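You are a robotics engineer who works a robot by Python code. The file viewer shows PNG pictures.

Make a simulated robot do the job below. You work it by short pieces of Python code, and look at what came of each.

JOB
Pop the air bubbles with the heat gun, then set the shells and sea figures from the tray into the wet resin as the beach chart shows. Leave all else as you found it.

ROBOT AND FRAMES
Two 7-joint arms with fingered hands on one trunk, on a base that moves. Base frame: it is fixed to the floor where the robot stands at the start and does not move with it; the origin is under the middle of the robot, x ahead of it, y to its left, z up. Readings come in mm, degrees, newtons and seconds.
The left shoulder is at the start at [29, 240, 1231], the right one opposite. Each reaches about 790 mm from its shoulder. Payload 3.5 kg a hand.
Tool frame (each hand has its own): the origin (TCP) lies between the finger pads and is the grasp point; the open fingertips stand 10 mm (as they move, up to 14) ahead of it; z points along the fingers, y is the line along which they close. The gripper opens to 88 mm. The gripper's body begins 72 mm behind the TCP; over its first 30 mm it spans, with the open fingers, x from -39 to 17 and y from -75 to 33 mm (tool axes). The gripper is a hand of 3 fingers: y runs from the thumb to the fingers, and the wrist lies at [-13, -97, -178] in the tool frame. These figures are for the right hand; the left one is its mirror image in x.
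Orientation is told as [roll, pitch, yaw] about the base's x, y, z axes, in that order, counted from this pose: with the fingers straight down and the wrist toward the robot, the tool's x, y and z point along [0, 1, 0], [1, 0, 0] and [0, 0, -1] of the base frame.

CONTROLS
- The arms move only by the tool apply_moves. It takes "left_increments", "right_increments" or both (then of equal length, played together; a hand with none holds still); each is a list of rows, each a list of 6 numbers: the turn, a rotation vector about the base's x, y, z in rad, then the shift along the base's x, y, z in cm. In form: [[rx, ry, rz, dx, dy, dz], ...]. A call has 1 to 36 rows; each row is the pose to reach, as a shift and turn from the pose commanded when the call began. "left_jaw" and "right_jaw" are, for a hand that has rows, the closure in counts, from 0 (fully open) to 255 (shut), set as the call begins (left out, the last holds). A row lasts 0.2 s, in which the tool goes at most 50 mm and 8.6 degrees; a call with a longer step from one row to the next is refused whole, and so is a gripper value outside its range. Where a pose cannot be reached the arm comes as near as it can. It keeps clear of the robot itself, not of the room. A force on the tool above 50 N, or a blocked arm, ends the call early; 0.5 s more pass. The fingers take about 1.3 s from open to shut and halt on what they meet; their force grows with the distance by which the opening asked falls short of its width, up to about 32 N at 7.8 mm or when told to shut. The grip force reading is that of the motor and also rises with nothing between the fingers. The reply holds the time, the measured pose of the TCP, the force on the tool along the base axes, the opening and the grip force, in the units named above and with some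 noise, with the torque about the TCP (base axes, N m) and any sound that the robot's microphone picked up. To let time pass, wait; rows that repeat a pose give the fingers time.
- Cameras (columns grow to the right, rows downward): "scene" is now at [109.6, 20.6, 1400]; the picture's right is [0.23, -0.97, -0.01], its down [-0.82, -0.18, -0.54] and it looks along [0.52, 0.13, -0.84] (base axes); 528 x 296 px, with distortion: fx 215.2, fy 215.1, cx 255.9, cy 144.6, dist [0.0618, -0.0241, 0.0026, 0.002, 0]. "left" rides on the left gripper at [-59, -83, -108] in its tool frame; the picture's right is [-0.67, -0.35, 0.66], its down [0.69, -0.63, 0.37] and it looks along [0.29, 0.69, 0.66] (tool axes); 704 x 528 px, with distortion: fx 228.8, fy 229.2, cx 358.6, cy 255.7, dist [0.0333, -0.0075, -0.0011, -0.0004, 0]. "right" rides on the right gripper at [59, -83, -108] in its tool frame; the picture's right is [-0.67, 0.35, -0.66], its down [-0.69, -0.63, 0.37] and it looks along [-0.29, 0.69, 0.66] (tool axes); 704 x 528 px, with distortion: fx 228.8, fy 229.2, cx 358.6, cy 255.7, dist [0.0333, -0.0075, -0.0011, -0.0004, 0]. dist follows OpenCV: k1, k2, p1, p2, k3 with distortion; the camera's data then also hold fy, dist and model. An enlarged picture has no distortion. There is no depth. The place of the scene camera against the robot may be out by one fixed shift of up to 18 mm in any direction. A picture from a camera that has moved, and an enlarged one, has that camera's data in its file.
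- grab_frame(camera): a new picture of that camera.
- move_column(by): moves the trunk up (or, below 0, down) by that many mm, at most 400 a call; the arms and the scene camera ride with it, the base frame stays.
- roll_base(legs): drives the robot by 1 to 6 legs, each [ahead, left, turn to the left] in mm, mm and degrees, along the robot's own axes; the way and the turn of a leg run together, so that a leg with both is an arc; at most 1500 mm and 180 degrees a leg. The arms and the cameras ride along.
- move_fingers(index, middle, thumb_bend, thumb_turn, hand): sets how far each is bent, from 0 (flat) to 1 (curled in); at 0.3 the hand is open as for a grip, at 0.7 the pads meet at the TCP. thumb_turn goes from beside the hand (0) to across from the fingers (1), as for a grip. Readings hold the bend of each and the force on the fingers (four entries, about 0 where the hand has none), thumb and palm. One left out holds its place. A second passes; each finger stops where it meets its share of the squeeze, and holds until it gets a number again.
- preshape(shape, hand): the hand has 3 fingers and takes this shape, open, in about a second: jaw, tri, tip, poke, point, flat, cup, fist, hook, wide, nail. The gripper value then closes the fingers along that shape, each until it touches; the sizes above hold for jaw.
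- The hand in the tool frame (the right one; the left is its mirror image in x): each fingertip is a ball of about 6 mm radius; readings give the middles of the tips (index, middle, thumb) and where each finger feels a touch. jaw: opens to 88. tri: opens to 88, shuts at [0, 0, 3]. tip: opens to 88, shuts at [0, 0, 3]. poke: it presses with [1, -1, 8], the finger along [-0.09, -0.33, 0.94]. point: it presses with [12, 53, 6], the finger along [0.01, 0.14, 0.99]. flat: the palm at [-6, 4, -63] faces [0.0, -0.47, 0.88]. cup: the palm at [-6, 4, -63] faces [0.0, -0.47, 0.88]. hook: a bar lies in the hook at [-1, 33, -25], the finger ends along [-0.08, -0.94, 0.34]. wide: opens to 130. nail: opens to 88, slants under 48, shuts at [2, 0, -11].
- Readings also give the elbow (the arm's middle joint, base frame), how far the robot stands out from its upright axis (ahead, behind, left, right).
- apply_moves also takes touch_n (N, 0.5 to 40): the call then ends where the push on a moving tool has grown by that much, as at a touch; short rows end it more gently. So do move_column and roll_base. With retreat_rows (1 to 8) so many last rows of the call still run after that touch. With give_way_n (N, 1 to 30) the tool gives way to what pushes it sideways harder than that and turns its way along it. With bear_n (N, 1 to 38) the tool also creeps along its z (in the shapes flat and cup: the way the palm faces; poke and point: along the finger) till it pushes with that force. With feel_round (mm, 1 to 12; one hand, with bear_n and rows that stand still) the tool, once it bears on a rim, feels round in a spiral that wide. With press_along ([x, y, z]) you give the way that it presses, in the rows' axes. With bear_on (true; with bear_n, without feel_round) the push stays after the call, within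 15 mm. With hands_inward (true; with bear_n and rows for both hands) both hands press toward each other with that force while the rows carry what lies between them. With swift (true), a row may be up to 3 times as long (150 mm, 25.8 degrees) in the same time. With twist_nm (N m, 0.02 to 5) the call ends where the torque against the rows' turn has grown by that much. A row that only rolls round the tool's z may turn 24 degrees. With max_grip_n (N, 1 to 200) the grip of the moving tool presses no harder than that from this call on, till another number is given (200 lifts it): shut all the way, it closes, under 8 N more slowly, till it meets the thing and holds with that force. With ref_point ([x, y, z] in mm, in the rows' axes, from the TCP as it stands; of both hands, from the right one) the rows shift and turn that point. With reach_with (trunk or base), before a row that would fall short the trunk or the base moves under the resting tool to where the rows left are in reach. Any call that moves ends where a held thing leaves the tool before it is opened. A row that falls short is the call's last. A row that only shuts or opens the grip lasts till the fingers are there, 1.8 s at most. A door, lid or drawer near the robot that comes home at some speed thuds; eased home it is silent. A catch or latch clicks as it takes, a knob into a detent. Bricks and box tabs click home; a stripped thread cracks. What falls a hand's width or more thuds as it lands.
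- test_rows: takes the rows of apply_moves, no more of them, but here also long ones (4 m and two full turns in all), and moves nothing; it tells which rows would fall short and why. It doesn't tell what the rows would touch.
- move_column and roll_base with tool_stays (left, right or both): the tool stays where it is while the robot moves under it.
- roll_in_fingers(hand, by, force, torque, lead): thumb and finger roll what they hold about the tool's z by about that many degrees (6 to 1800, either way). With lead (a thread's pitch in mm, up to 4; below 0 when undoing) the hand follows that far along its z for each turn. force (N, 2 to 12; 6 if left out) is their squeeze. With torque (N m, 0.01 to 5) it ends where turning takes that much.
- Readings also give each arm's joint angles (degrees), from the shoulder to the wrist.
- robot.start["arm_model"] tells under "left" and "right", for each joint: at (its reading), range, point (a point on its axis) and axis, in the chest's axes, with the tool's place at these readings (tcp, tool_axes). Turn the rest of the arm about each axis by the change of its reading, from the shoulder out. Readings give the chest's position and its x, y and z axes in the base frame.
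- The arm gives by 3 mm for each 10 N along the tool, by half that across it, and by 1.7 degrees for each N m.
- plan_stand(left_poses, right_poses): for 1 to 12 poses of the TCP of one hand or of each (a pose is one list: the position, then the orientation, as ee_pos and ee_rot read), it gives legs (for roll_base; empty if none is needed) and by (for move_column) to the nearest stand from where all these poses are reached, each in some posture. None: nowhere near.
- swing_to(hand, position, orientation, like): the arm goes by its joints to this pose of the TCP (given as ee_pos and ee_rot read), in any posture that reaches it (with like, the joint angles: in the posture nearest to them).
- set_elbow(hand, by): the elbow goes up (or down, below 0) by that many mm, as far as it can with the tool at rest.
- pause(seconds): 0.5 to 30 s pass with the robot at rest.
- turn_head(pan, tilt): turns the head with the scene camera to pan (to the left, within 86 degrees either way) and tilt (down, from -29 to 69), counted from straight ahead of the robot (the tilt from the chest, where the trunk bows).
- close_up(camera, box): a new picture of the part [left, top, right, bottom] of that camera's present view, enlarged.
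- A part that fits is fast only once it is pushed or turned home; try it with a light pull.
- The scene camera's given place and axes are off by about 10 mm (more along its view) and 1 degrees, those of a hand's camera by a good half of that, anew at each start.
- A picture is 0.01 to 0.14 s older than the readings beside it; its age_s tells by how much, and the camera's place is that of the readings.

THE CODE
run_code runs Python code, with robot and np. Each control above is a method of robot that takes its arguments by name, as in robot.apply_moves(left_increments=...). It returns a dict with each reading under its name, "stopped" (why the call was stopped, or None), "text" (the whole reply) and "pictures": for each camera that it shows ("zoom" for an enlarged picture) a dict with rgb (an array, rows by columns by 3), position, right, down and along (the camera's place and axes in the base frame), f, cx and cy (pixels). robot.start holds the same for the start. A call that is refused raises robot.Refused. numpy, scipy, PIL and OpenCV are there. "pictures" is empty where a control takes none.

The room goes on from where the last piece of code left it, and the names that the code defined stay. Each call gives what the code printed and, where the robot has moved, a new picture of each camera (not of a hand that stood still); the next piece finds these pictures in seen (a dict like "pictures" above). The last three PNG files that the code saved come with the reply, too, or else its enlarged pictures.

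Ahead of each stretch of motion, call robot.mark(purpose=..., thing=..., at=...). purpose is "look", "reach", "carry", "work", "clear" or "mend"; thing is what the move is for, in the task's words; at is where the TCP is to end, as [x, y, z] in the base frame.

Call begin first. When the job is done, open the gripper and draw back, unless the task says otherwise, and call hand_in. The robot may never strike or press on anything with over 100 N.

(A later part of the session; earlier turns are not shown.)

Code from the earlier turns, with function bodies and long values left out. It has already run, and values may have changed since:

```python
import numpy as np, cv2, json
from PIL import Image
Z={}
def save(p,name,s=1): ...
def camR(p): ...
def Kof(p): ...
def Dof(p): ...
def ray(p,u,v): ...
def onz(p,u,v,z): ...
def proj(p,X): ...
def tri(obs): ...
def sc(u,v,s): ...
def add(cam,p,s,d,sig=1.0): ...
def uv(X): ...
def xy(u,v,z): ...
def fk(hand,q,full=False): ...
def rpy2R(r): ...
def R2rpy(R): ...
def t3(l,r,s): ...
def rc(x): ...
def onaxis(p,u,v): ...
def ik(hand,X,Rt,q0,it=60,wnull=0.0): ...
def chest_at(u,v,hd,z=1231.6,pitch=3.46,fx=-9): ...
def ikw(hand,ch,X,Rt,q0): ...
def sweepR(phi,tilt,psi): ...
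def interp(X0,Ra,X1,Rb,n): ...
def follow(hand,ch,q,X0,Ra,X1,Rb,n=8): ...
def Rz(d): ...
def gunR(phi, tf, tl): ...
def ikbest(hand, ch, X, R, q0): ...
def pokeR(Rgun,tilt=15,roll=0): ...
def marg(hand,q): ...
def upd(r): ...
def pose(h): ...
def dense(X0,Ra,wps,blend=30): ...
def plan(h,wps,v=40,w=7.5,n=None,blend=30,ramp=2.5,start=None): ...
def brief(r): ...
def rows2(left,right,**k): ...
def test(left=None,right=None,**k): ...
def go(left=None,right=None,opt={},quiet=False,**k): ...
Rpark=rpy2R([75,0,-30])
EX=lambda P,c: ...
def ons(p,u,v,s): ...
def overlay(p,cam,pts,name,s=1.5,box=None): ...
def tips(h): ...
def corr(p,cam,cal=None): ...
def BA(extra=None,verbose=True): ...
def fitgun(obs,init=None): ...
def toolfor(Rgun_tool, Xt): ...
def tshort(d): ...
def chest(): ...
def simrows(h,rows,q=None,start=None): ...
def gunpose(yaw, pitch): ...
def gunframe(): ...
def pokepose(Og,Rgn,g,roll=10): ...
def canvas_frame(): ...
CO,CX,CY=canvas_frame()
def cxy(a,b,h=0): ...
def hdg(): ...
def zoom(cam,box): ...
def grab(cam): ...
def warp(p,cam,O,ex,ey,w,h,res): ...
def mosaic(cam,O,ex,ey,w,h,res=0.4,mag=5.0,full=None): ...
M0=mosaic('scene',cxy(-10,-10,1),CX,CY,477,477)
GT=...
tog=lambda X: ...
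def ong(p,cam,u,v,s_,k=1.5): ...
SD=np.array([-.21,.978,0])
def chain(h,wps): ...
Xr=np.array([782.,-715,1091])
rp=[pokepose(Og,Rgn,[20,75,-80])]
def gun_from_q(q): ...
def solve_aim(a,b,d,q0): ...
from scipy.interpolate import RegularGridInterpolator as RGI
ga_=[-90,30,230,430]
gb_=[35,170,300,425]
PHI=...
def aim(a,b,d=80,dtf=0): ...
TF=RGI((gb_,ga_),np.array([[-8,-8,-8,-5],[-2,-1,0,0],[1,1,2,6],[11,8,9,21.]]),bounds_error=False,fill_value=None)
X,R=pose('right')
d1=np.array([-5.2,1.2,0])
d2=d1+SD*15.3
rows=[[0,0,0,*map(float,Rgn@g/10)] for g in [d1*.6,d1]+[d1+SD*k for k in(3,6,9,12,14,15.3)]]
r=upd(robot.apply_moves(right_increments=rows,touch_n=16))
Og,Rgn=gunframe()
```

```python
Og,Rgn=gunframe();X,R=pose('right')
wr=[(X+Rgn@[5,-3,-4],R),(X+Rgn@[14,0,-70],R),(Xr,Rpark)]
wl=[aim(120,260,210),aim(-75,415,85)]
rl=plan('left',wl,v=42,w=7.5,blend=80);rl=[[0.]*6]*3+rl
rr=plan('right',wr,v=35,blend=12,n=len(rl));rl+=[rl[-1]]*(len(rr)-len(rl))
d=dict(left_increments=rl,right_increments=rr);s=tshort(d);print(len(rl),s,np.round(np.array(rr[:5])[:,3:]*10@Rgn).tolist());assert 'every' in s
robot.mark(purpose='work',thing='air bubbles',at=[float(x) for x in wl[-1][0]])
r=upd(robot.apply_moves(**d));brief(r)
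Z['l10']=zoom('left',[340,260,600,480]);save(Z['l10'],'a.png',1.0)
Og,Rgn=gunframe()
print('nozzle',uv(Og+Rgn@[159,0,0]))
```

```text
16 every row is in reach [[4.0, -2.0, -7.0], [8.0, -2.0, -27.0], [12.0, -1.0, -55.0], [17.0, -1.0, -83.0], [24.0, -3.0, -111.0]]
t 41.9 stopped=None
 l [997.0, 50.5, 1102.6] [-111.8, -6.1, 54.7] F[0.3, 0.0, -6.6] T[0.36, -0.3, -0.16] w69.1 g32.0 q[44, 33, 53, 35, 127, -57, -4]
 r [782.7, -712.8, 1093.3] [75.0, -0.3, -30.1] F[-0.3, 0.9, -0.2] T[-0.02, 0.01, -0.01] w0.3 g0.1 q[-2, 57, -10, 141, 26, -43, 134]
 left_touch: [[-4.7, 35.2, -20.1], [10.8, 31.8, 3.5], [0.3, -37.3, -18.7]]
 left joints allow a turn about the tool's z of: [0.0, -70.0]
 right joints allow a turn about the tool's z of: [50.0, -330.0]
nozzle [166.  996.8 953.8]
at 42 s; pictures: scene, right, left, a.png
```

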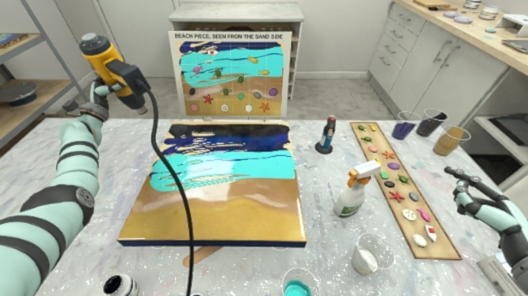

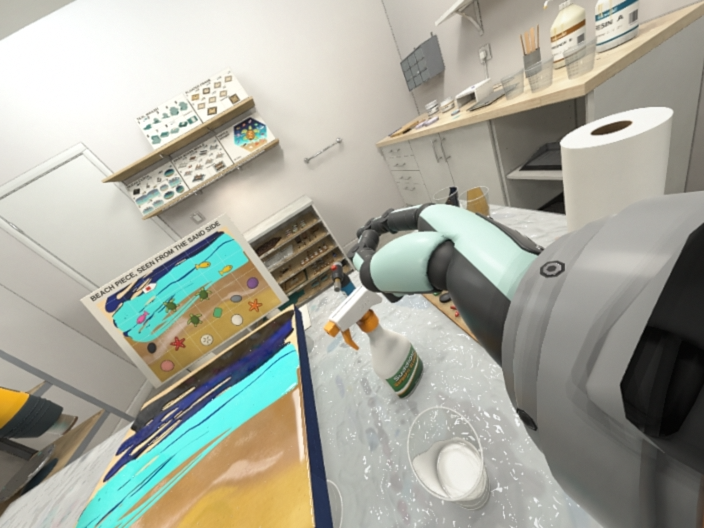

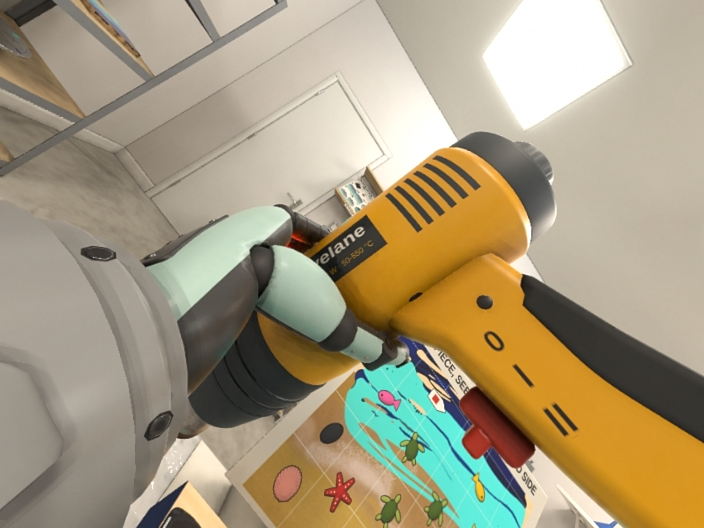

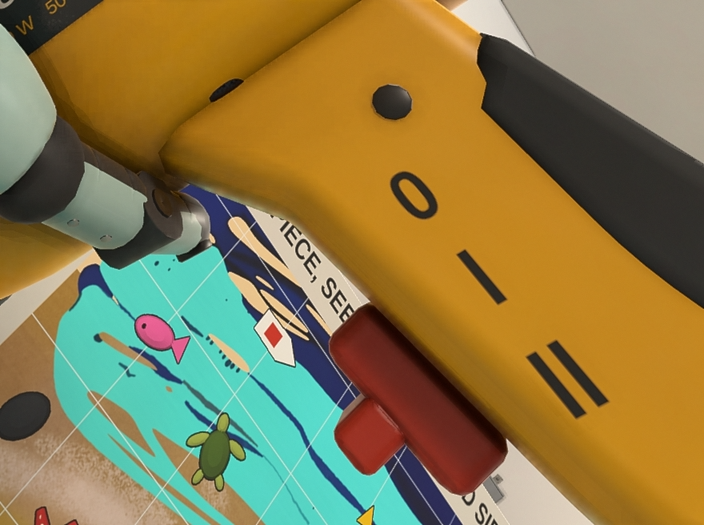

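```python
zc=zoom('scene',[130,90,260,296]);save(zc,'a.png',2.5);print(zc['f'])
zr=zoom('right',[0,330,330,528]);save(zr,'b.png',1.3)
Og,Rgn=gunframe();print('hend',uv(Og+Rgn@[-95,230,0]))
g=zc['rgb'].astype(float).mean(2);q=corr(zc,'scene')
for row in range(70,296,25):
    d=np.clip((120-g[row])/70,0,1);c=np.where(d>.5)[0];print(row,c.tolist())
```

```text
315.9
hend [ 345.3  809.2 1177.5]
70 [5, 6, 7, 8, 9, 10, 11, 12, 13, 14, 15, 16, 17, 18, 200, 201, 202, 203, 204, 205, 233, 234, 235, 236, 237, 238, 239, 240, 241, 242, 248, 249, 250, 251, 252, 253, 254, 255, 256, 257, 258, 259, 260, 261, 262, 263, 277, 278, 279, 280, 281, 282, 283, 284, 285, 286, 287, 288, 289, 290, 291, 292, 293, 294, 295, 296, 297, 298, 299, 300, 301, 302, 303, 304, 305, 306, 307, 308, 309, 310, 311, 312, 313, 314, 315, 316, 317, 318, 319, 320, 321, 322, 323, 324, 325, 326, 327, 328, 329, 330, 331, 332, 333, 334, 335, 336, 337, 338, 339, 340, 341, 342, 343, 344, 345, 346, 347, 348, 349, 350, 351, 352, 353, 354, 355, 356, 357, 358, 359, 360, 361, 362, 363, 364, 365, 366, 367, 368, 369, 370, 371, 372, 373, 374, 375, 376, 377, 378, 383, 386, 387, 388, 389, 390, 454, 455, 456]
95 [76, 77, 78, 79, 80, 83, 84, 85, 86, 110, 111, 112, 113, 114, 115, 116, 117, 118, 119, 210, 211, 212, 213, 214, 215, 216]
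120 [200, 201, 202, 203, 204, 205, 206, 227, 228, 229, 230, 231, 232, 233]
145 [45, 46, 47, 48, 49, 50, 51, 52, 53, 54, 55, 56, 57, 58, 59, 60, 61, 62, 63, 64, 65, 66, 67, 70, 74, 76, 77, 78, 79, 80, 81, 82, 83, 84, 85, 86, 87, 88, 89, 90, 91, 92, 93, 94, 103, 109, 240, 241, 242, 243, 244, 245]
170 [18, 19, 20, 21, 22, 23, 24, 25, 26, 27, 28, 29, 103, 104, 105, 106, 107, 108, 109, 110, 111, 112, 113, 114, 115, 116, 117, 118, 119, 249, 250, 251, 252, 253, 254, 479, 480, 481]
195 [45, 46, 50, 51, 52, 53, 54, 55, 56, 57, 58, 59, 60, 61, 62, 63, 64, 65, 66, 67, 106, 107, 254, 255, 256, 257, 258]
220 [1, 2, 3, 4, 5, 6, 7, 8, 9, 10, 11, 12, 13, 14, 15, 16, 17, 18, 19, 20, 21, 22, 23, 24, 25, 26, 27, 28, 29, 30, 31, 32, 33, 34, 35, 36, 37, 71, 72, 73, 74, 75, 76, 77, 78, 79, 80, 81, 158, 159, 160, 161, 162, 163, 164, 165, 166, 167, 168, 169, 170, 171, 172, 173, 174, 175, 176, 177, 178, 179, 180, 181, 182, 183, 184, 185, 186, 187, 188, 189, 190, 191, 192, 193, 194, 195, 196, 197, 198, 199, 200, 201, 202, 203, 204, 205, 206, 207, 208, 209, 210, 211, 212, 213, 214, 215, 216, 217, 218, 219, 220, 221, 222, 223, 224, 225, 226, 227, 228, 229, 230, 231, 232, 233, 234, 235, 236, 237, 238, 239, 240, 241, 242, 243, 244, 245, 246, 247, 248, 249, 250, 251, 252, 253, 254, 255, 256, 257, 258, 259, 260, 261, 262, 263, 264, 265, 266, 267, 268, 269, 270, 271, 272, 273, 274, 275, 276, 277, 278, 279, 280, 281, 282, 283, 284, 285, 286, 287, 288, 289, 290, 291, 292, 293, 294, 295, 296, 297, 298, 299, 300, 301, 302, 303, 304, 305, 306, 307, 308, 309, 310, 311, 312, 313, 314, 315, 316, 317, 318, 319, 320, 321, 322, 323, 324, 325, 326, 327, 328, 329, 330, 331, 332, 333, 334, 335, 336, 337, 338, 339, 340, 341, 342, 343, 344, 345, 346, 347, 348, 349, 350, 351, 352, 353, 354, 355, 356, 357, 358, 359, 360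, 361, 362, 363, 364, 365, 366, 367, 368, 369, 370, 371, 372, 373, 374, 375, 376, 377, 378, 379, 380, 381, 382, 383, 384, 385, 386, 387, 388, 389, 390, 391, 392, 393, 394, 395, 396, 397, 398, 399, 400, 401, 402, 403, 404, 405, 406, 407, 408, 409, 410, 411, 412, 413, 414, 415, 416, 417, 418, 419, 420, 421, 422, 423, 424]
245 [39, 40, 41, 42, 43, 44, 45, 46, 47, 48, 49, 50, 51, 52, 53, 54, 55, 56, 57, 58, 69, 70, 257, 258, 259, 260, 261]
270 [47, 48, 49, 50, 142, 143, 144, 145, 146, 147, 148, 149, 150, 151, 152, 153, 154, 155, 156, 157, 158, 159, 255, 256, 257, 258, 259]
295 [164, 165, 166, 167, 168, 252, 253, 254, 255, 256, 262, 263, 264, 265, 266, 267, 268, 269, 270, 271]
at 42 s; pictures: a.png, b.png
```

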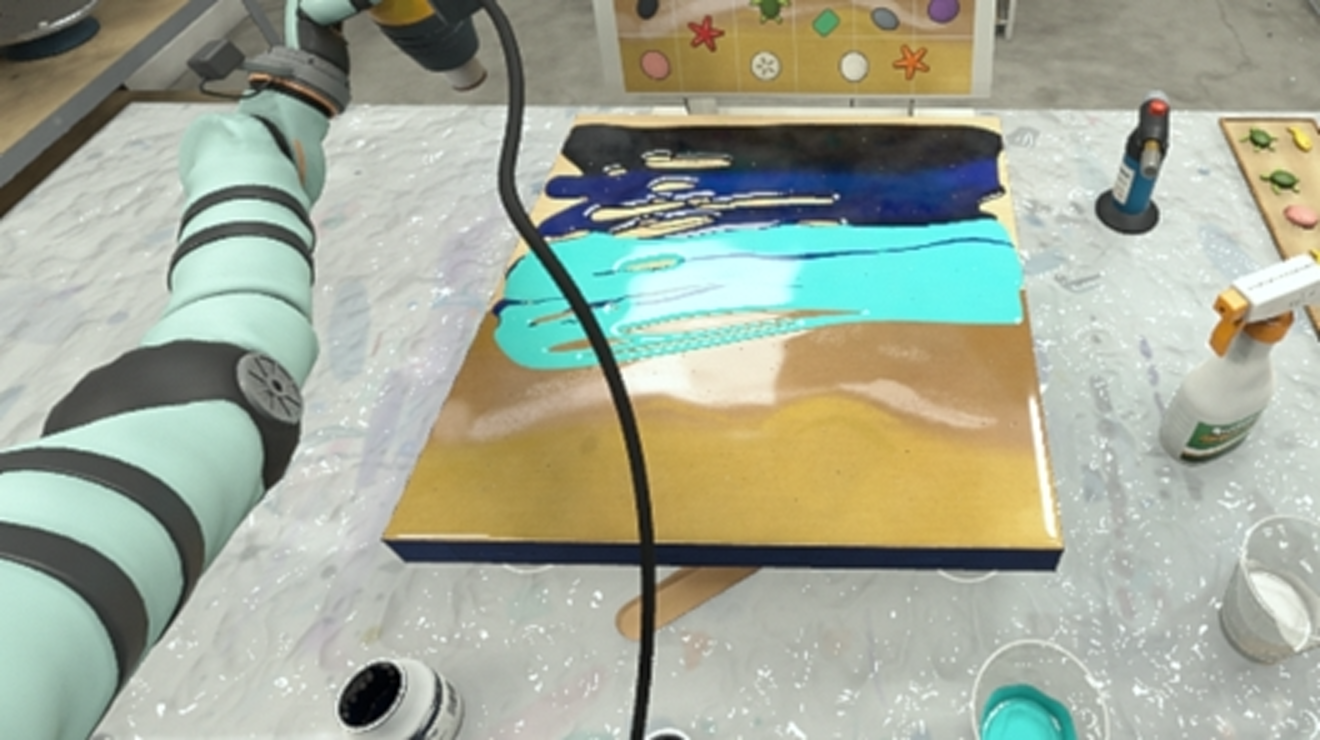

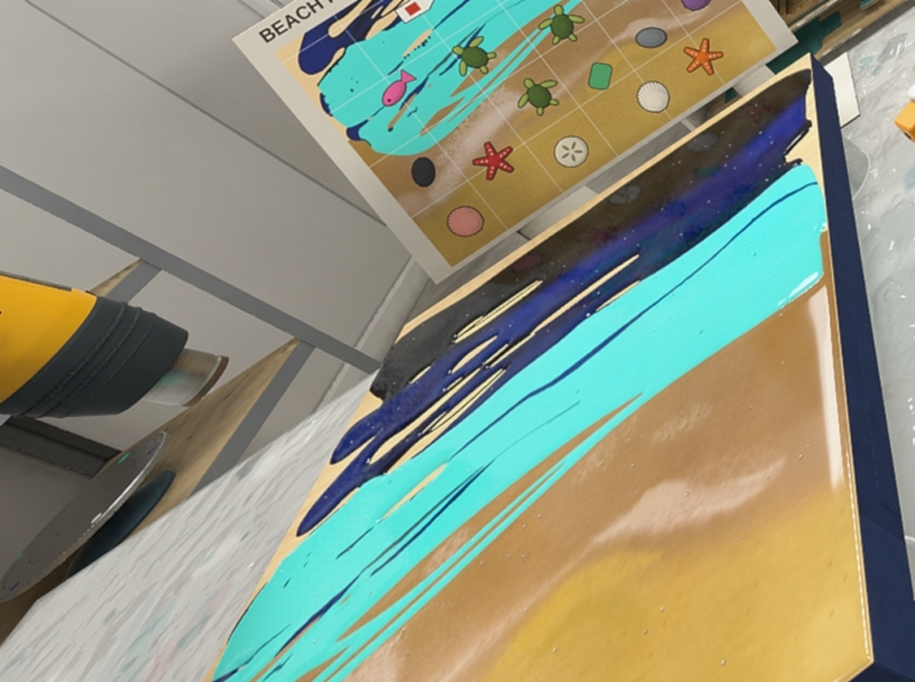

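```python
zc1=zoom('scene',[140,150,240,296]);zc0=zc
robot.mark(purpose='look',thing='heat gun cord',at=[float(x) for x in pose('left')[0]])
r=upd(robot.turn_head(pan=48,tilt=55))
g2=grab('scene');save(g2,'a.png',2.5);print(zc1['position'],g2['position'])
```

```text
[ 490.7 -488.2 1421.8] [ 445.5 -446.6 1401.6]
at 43 s; pictures: scene, a.png
```

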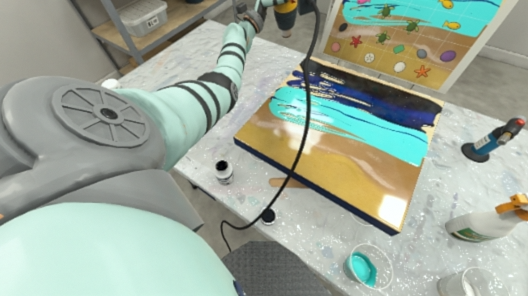

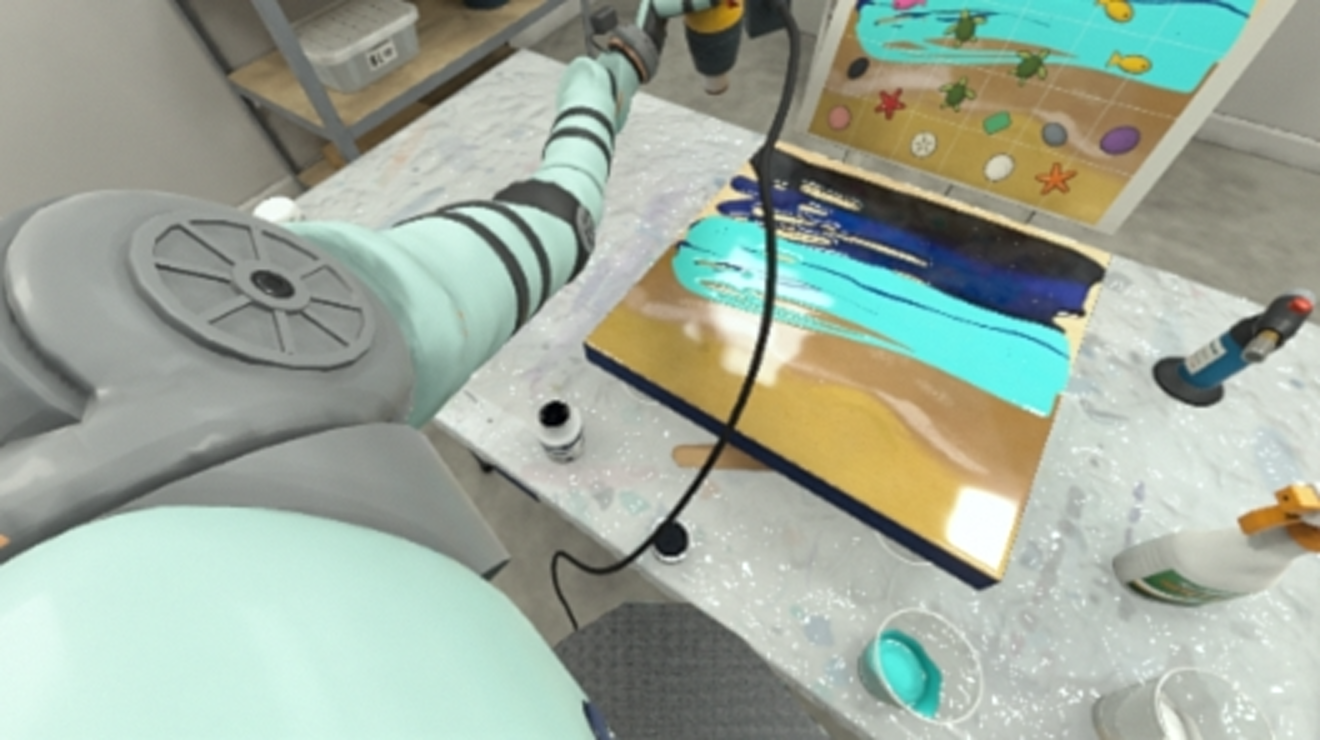

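```python
z2=zoom('scene',[215,20,345,245]);save(z2,'a.png',2.5);save(zc1,'b.png',2.5)
from scipy.interpolate import splprep,splev
def curve(P):
    t,_=splprep(np.array(P,float).T,s=len(P)*1.0,k=3);return np.array(splev(np.linspace(0,1,600),t)).T
c1=curve([(513,60),(514,120),(507,180),(532,238),(574,293),(604,350),(627,415),(641,480),(648,550),(648,620),(644,680),(638,738)])
c2=curve([(794,50),(781,115),(765,165),(770,240),(768,310),(755,370),(730,430),(700,478),(665,526),(630,560),(598,571)])
q1,q2=corr(zc0,'scene'),corr(g2,'scene')
R2_=[ray(q2,*sc(*p,2.5)) for p in c2]
for p in c1[::50]:
    o,d=ray(q1,*sc(*p,2.5));e=[abs((o2-o)@np.cross(d,d2))/np.linalg.norm(np.cross(d,d2)) for o2,d2 in R2_];i=int(np.argmin(e))
    X_,_=tri([(q1,*sc(*p,2.5)),(q2,*sc(*c2[i],2.5))]);print(p.round(),uv(X_).round(),round(e[i],1))
```

```text
[513.  60.] [ 376.  745. 1156.] 0.2
[514. 119.] [ 391.  699. 1151.] 0.1
[506. 179.] [ 411.  643. 1162.] 0.0
[530. 232.] [ 417.  634. 1137.] 0.1
[565. 281.] [ 428.  627. 1111.] 0.3
[595. 332.] [ 441.  613. 1089.] 0.2
[618. 387.] [ 451.  597. 1067.] 0.3
[635. 443.] [ 459.  579. 1043.] 0.2
[644. 502.] [ 463.  560. 1021.] 0.2
[648. 561.] [464. 541. 995.] 0.2
[648. 621.] [462. 522. 965.] 0.3
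[644. 681.] [457. 504. 931.] 0.1
at 43 s; pictures: a.png, b.png
```

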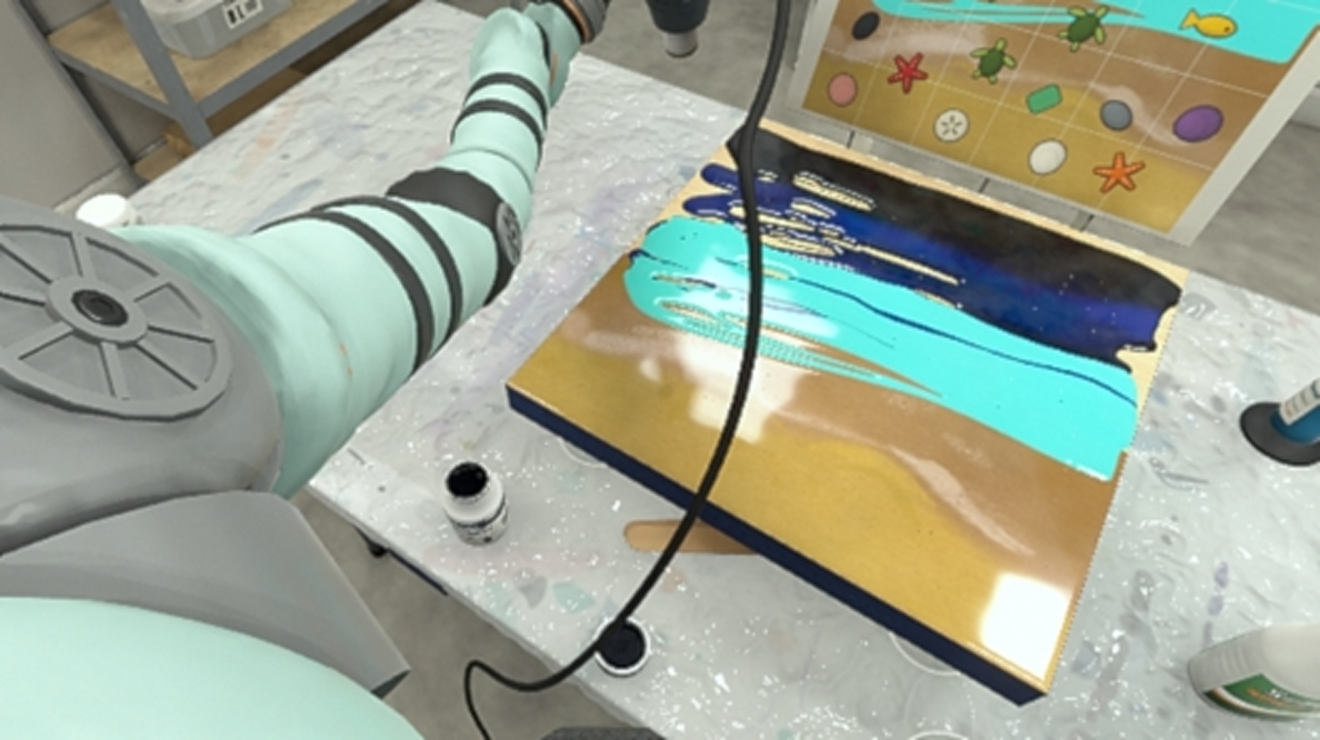

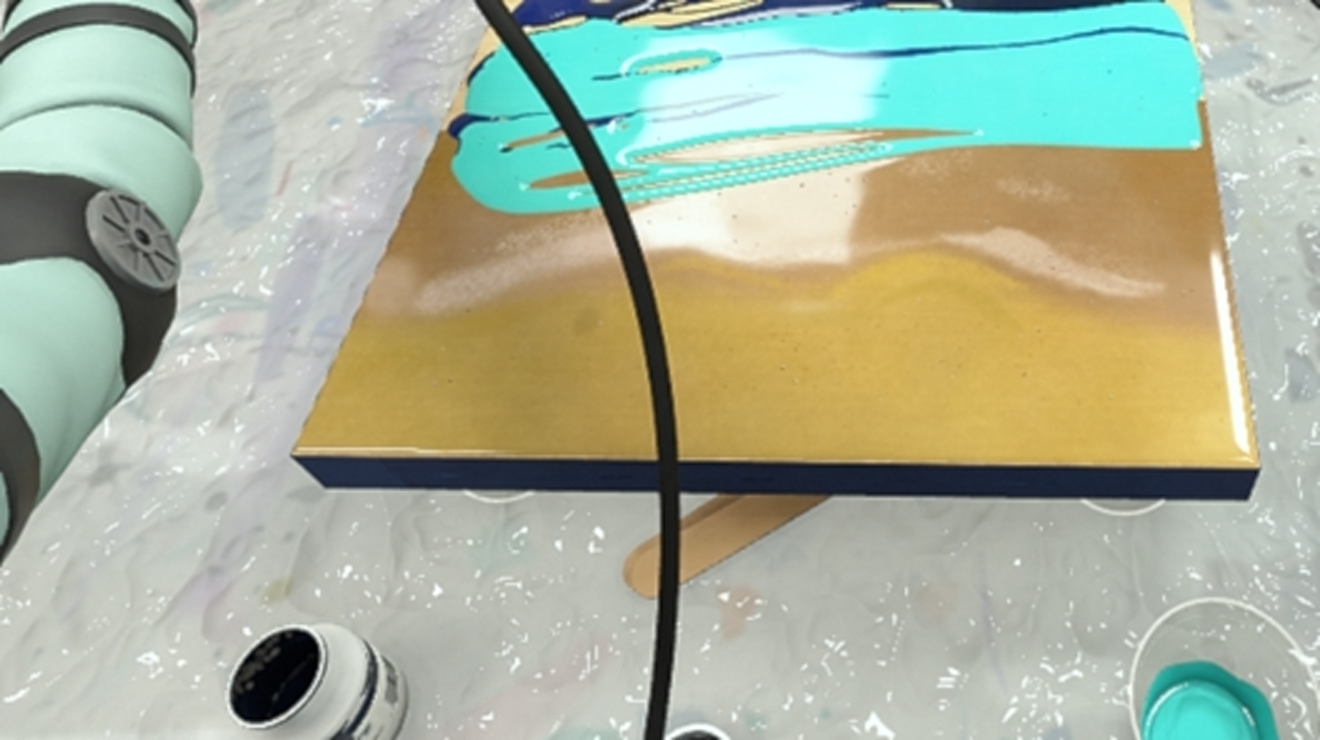

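```python
def lanes_wp(pts,d):
    w=[]
    P=np.array(pts,float)
    for p,q in zip(P[:-1],P[1:]):
        n=max(1,int(np.linalg.norm(q-p)/50))
        w+=[aim(*(p+(q-p)*t),d) for t in np.linspace(0,1,n+1)[1:]]
    return w
def sweep_rows(pts,d,n):
    # equal steps of the jet's spot along the polyline
    P=np.array(pts,float);S=np.r_[0,np.cumsum(np.linalg.norm(np.diff(P[:,:2],axis=0),axis=1))]
    s=np.linspace(0,S[-1],n+1)[1:]
    dd=P[:,2] if P.shape[1]>2 else np.full(len(P),d)
    return chain('left',[aim(np.interp(x,S,P[:,0]),np.interp(x,S,P[:,1]),np.interp(x,S,dd)) for x in s]),S[-1]/n*5
rows,spd=sweep_rows([(-75,415),(420,415),(437,400),(437,370),(420,355),(-75,355)],75,36);print(spd)
s=tshort(dict(left_increments=rows));print(s)
assert 'every' in s
robot.mark(purpose='work',thing='air bubbles',at=[float(x) for x in aim(-75,355,75)[0]])
r=upd(robot.apply_moves(left_increments=rows));brief(r)
M1=mosaic('scene',cxy(-10,-10,1),CX,CY,477,477);save(M1,'a.png')
```

```text
147.96432447153035
every row is in reach
t 51.2 stopped=None
 l [956.6, 42.1, 1094.4] [-110.0, -2.9, 48.0] F[-0.8, 0.1, -6.9] T[0.38, -0.4, -0.09] w69.9 g31.6 q[31, 34, 40, 50, 133, -54, 11]
 r [782.7, -713.2, 1092.9] [75.0, -0.3, -30.1] F[-0.6, 0.6, 0.3] T[0.0, -0.03, -0.01] w0.3 g0.1 q[-2, 57, -10, 141, 25, -43, 134]
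 left_touch: [[-4.3, 35.8, -20.6], [10.0, 31.9, 4.7], [-0.3, -37.1, -18.3]]
 left joints allow a turn about the tool's z of: [20.0, -80.0]
at 52 s; pictures: scene, left, a.png
```

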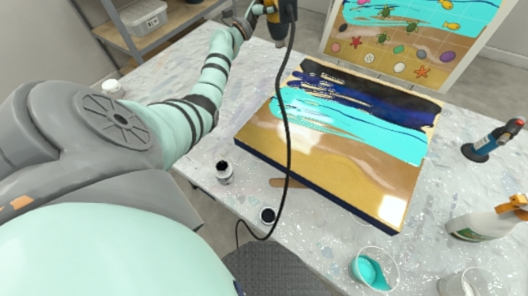

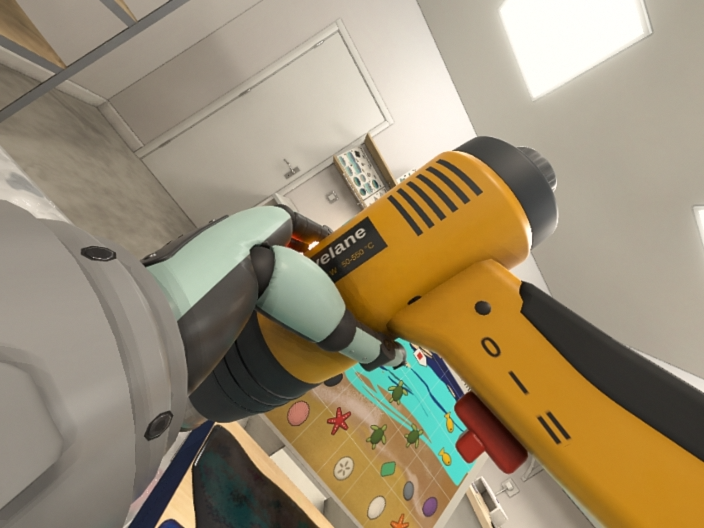

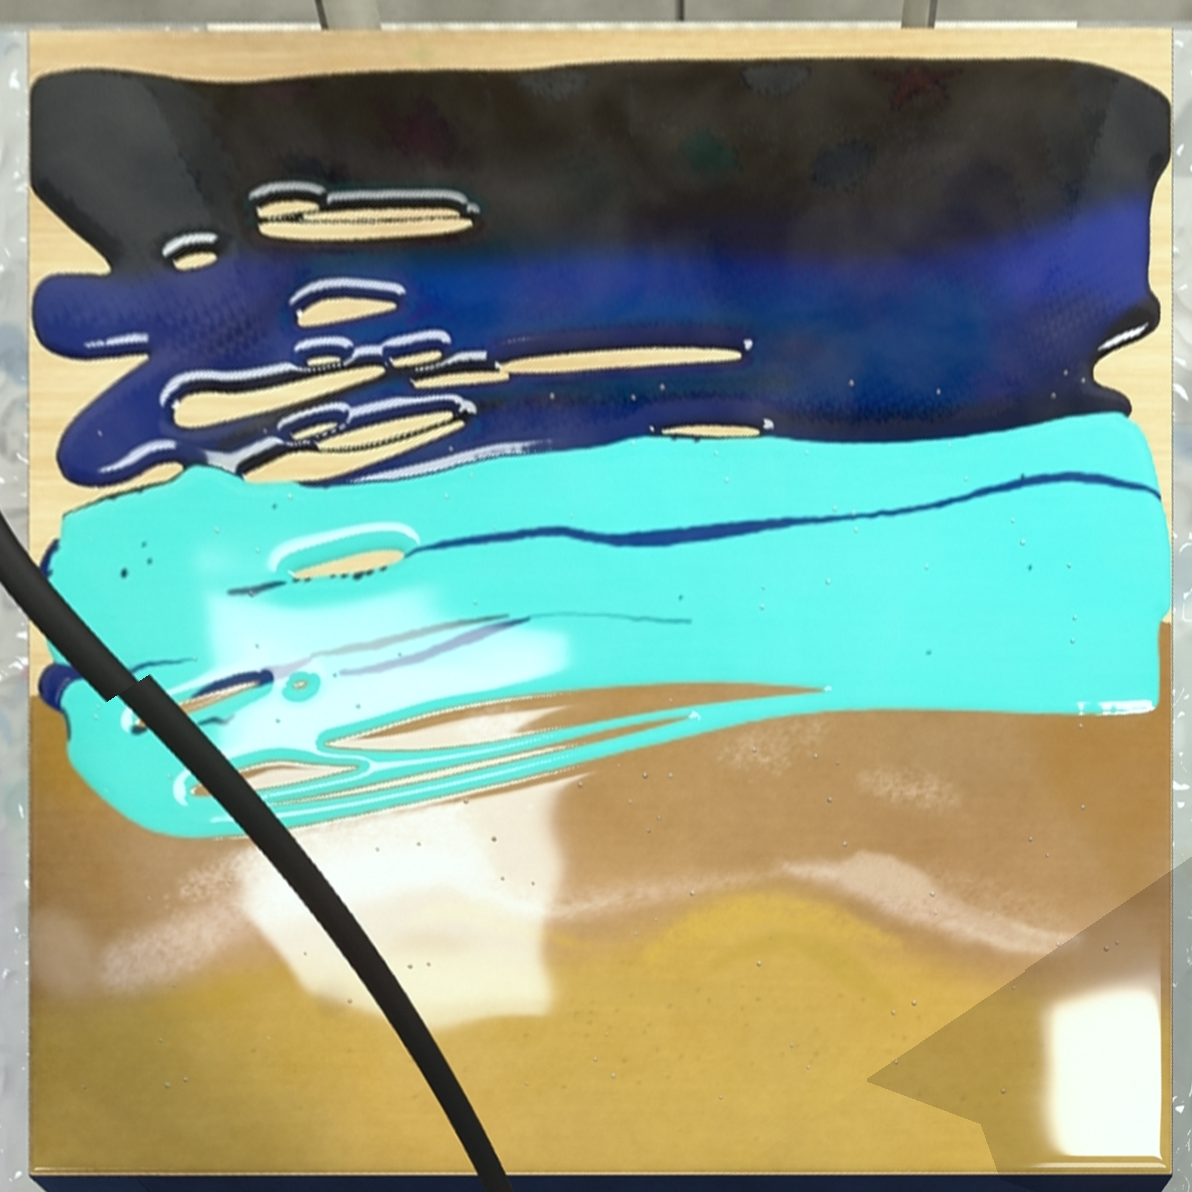

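```python
bprev=355
for b1,b2 in((296,243),(190,137),(84,31)):
    pts=[(-75,bprev),(-62,b1+12),(-45,b1),(420,b1),(437,b1-15),(437,b2+15),(420,b2),(-70,b2)]
    rows,spd=sweep_rows(pts,75,36)
    s=tshort(dict(left_increments=rows));print(spd,s)
    assert 'every' in s
    robot.mark(purpose='work',thing='air bubbles',at=[float(x) for x in aim(-70,b2,75)[0]])
    r=upd(robot.apply_moves(left_increments=rows));brief(r);bprev=b2
    if r['stopped']: break
M2=mosaic('scene',cxy(-10,-10,1),CX,CY,477,477);save(M2,'a.png')
```

```text
151.79396244481248 every row is in reach
t 59.8 stopped=None
 l [871.8, 12.2, 1095.7] [-107.0, 1.9, 36.2] F[-0.6, 0.1, -7.2] T[0.38, -0.48, -0.06] w70.7 g31.9 q[11, 38, 33, 72, 139, -56, 30]
 r [782.6, -713.1, 1092.9] [75.0, -0.3, -30.1] F[-1.5, -1.4, 0.3] T[-0.02, -0.01, 0.03] w0.3 g0.1 q[-2, 57, -10, 141, 25, -43, 134]
 left_touch: [[-5.5, 34.6, -19.9], [10.4, 31.9, 3.5], [0.8, -35.7, -17.5]]
 left joints allow a turn about the tool's z of: [60.0, -100.0]
150.99491869123844 every row is in reach
t 67.8 stopped=None
 l [774.7, -12.6, 1095.3] [-105.5, 4.9, 28.1] F[0.3, -0.5, -7.7] T[0.29, -0.5, -0.05] w71.4 g32.1 q[-6, 38, 37, 88, 146, -63, 39]
 r [782.6, -713.0, 1093.0] [75.0, -0.3, -30.1] F[-0.1, -0.1, -0.1] T[0.0, 0.04, -0.02] w0.3 g0.1 q[-2, 57, -10, 141, 26, -43, 134]
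 left_touch: [[-4.0, 35.9, -18.5], [10.5, 33.2, 4.5], [2.0, -36.0, -16.9]]
 left joints allow a turn about the tool's z of: [70.0, -90.0]
150.99491869123844 every row is in reach
t 75.6 stopped=None
 l [691.5, -30.1, 1092.3] [-105.9, 9.7, 18.3] F[0.4, 0.3, -6.9] T[0.28, -0.46, 0.07] w70.1 g31.3 q[-15, 34, 45, 95, 153, -81, 53]
 r [780.6, -713.3, 1093.1] [75.0, -0.3, -30.1] F[0.5, 0.4, 0.3] T[0.0, 0.0, -0.01] w0.3 g0.1 q[-2, 57, -10, 141, 26, -43, 134]
 left_touch: [[-4.5, 38.2, -16.3], [11.0, 34.3, 3.4], [0.7, -35.3, -15.5]]
 left joints allow a turn about the tool's z of: [50.0, -60.0]
at 77 s; pictures: scene, left, a.png
```

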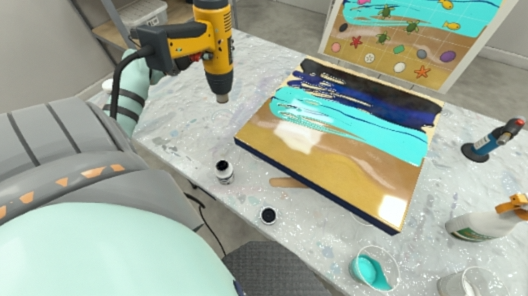

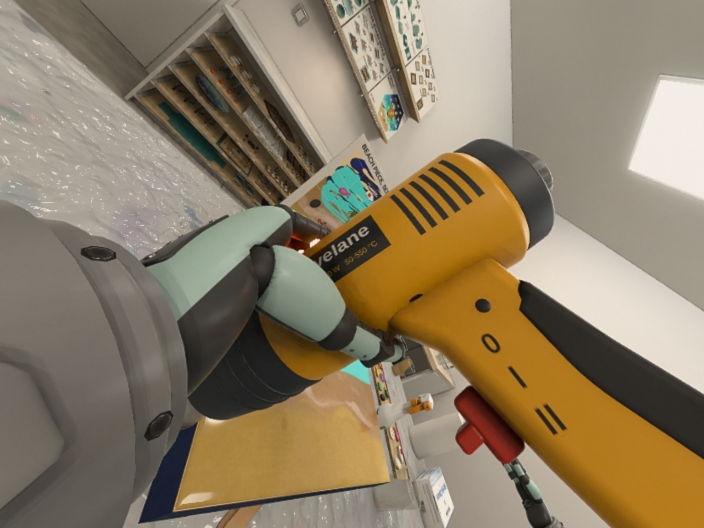

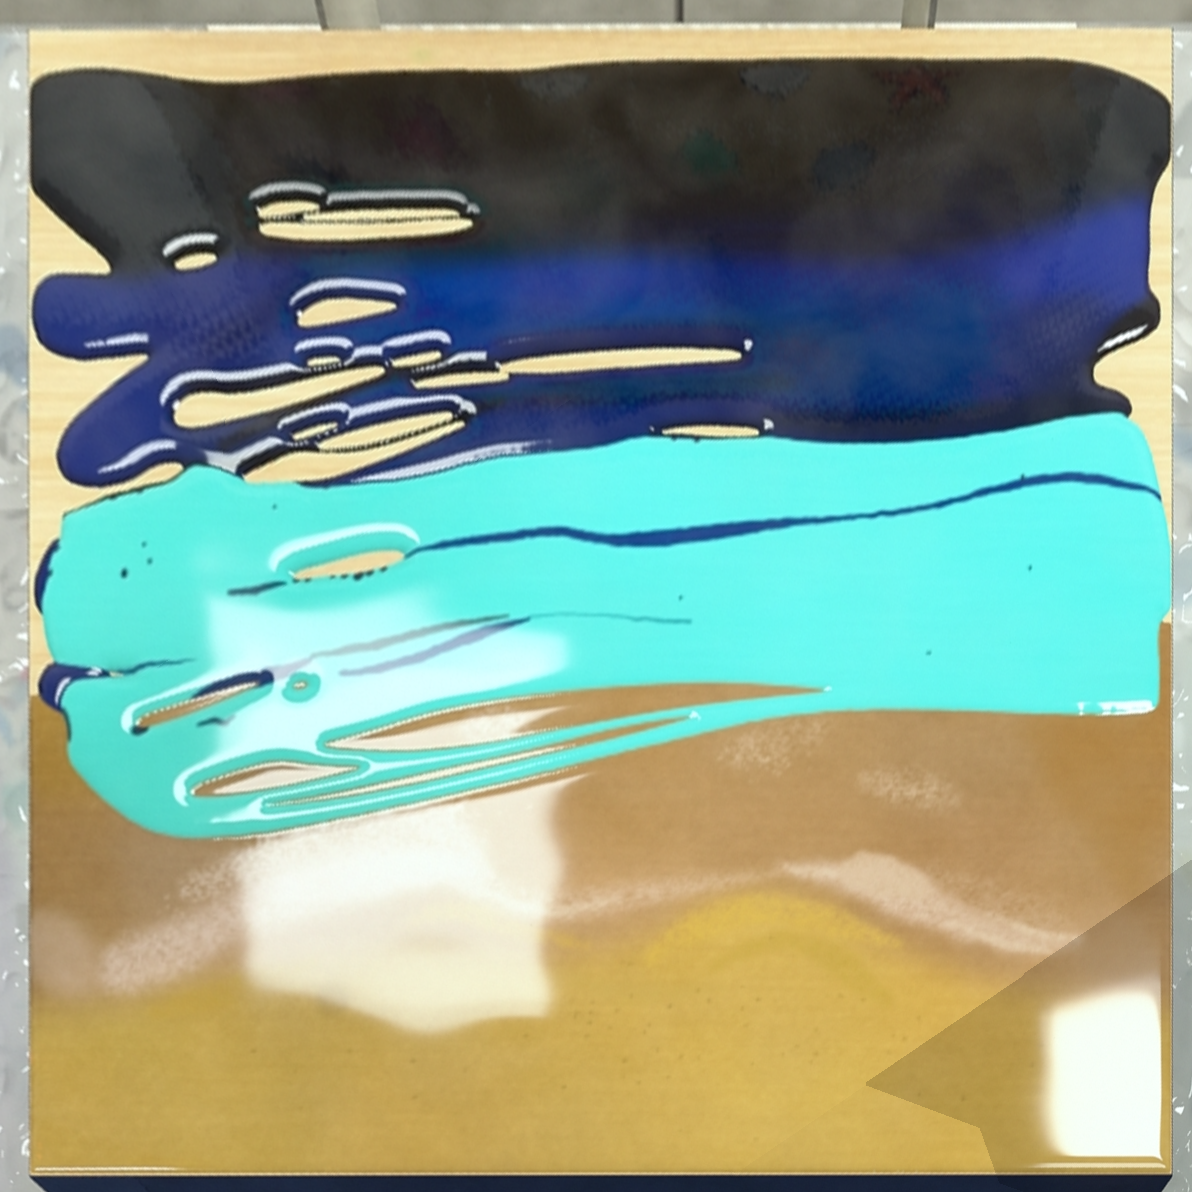

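```python
def hp(M,g=5):
    x=M.astype(np.float32).mean(2);return np.clip(128+g*(cv2.GaussianBlur(x,(0,0),0.8)-cv2.medianBlur(x.astype(np.uint8),13)),0,255).astype(np.uint8)
Image.fromarray(hp(M0)).save('a.png');Image.fromarray(hp(M2)).save('b.png')
M2r=mosaic('right',cxy(-10,-10,1),CX,CY,477,477,mag=3.5);save(M2r,'c.png')
```

```text
at 77 s; pictures: a.png, b.png, c.png
```

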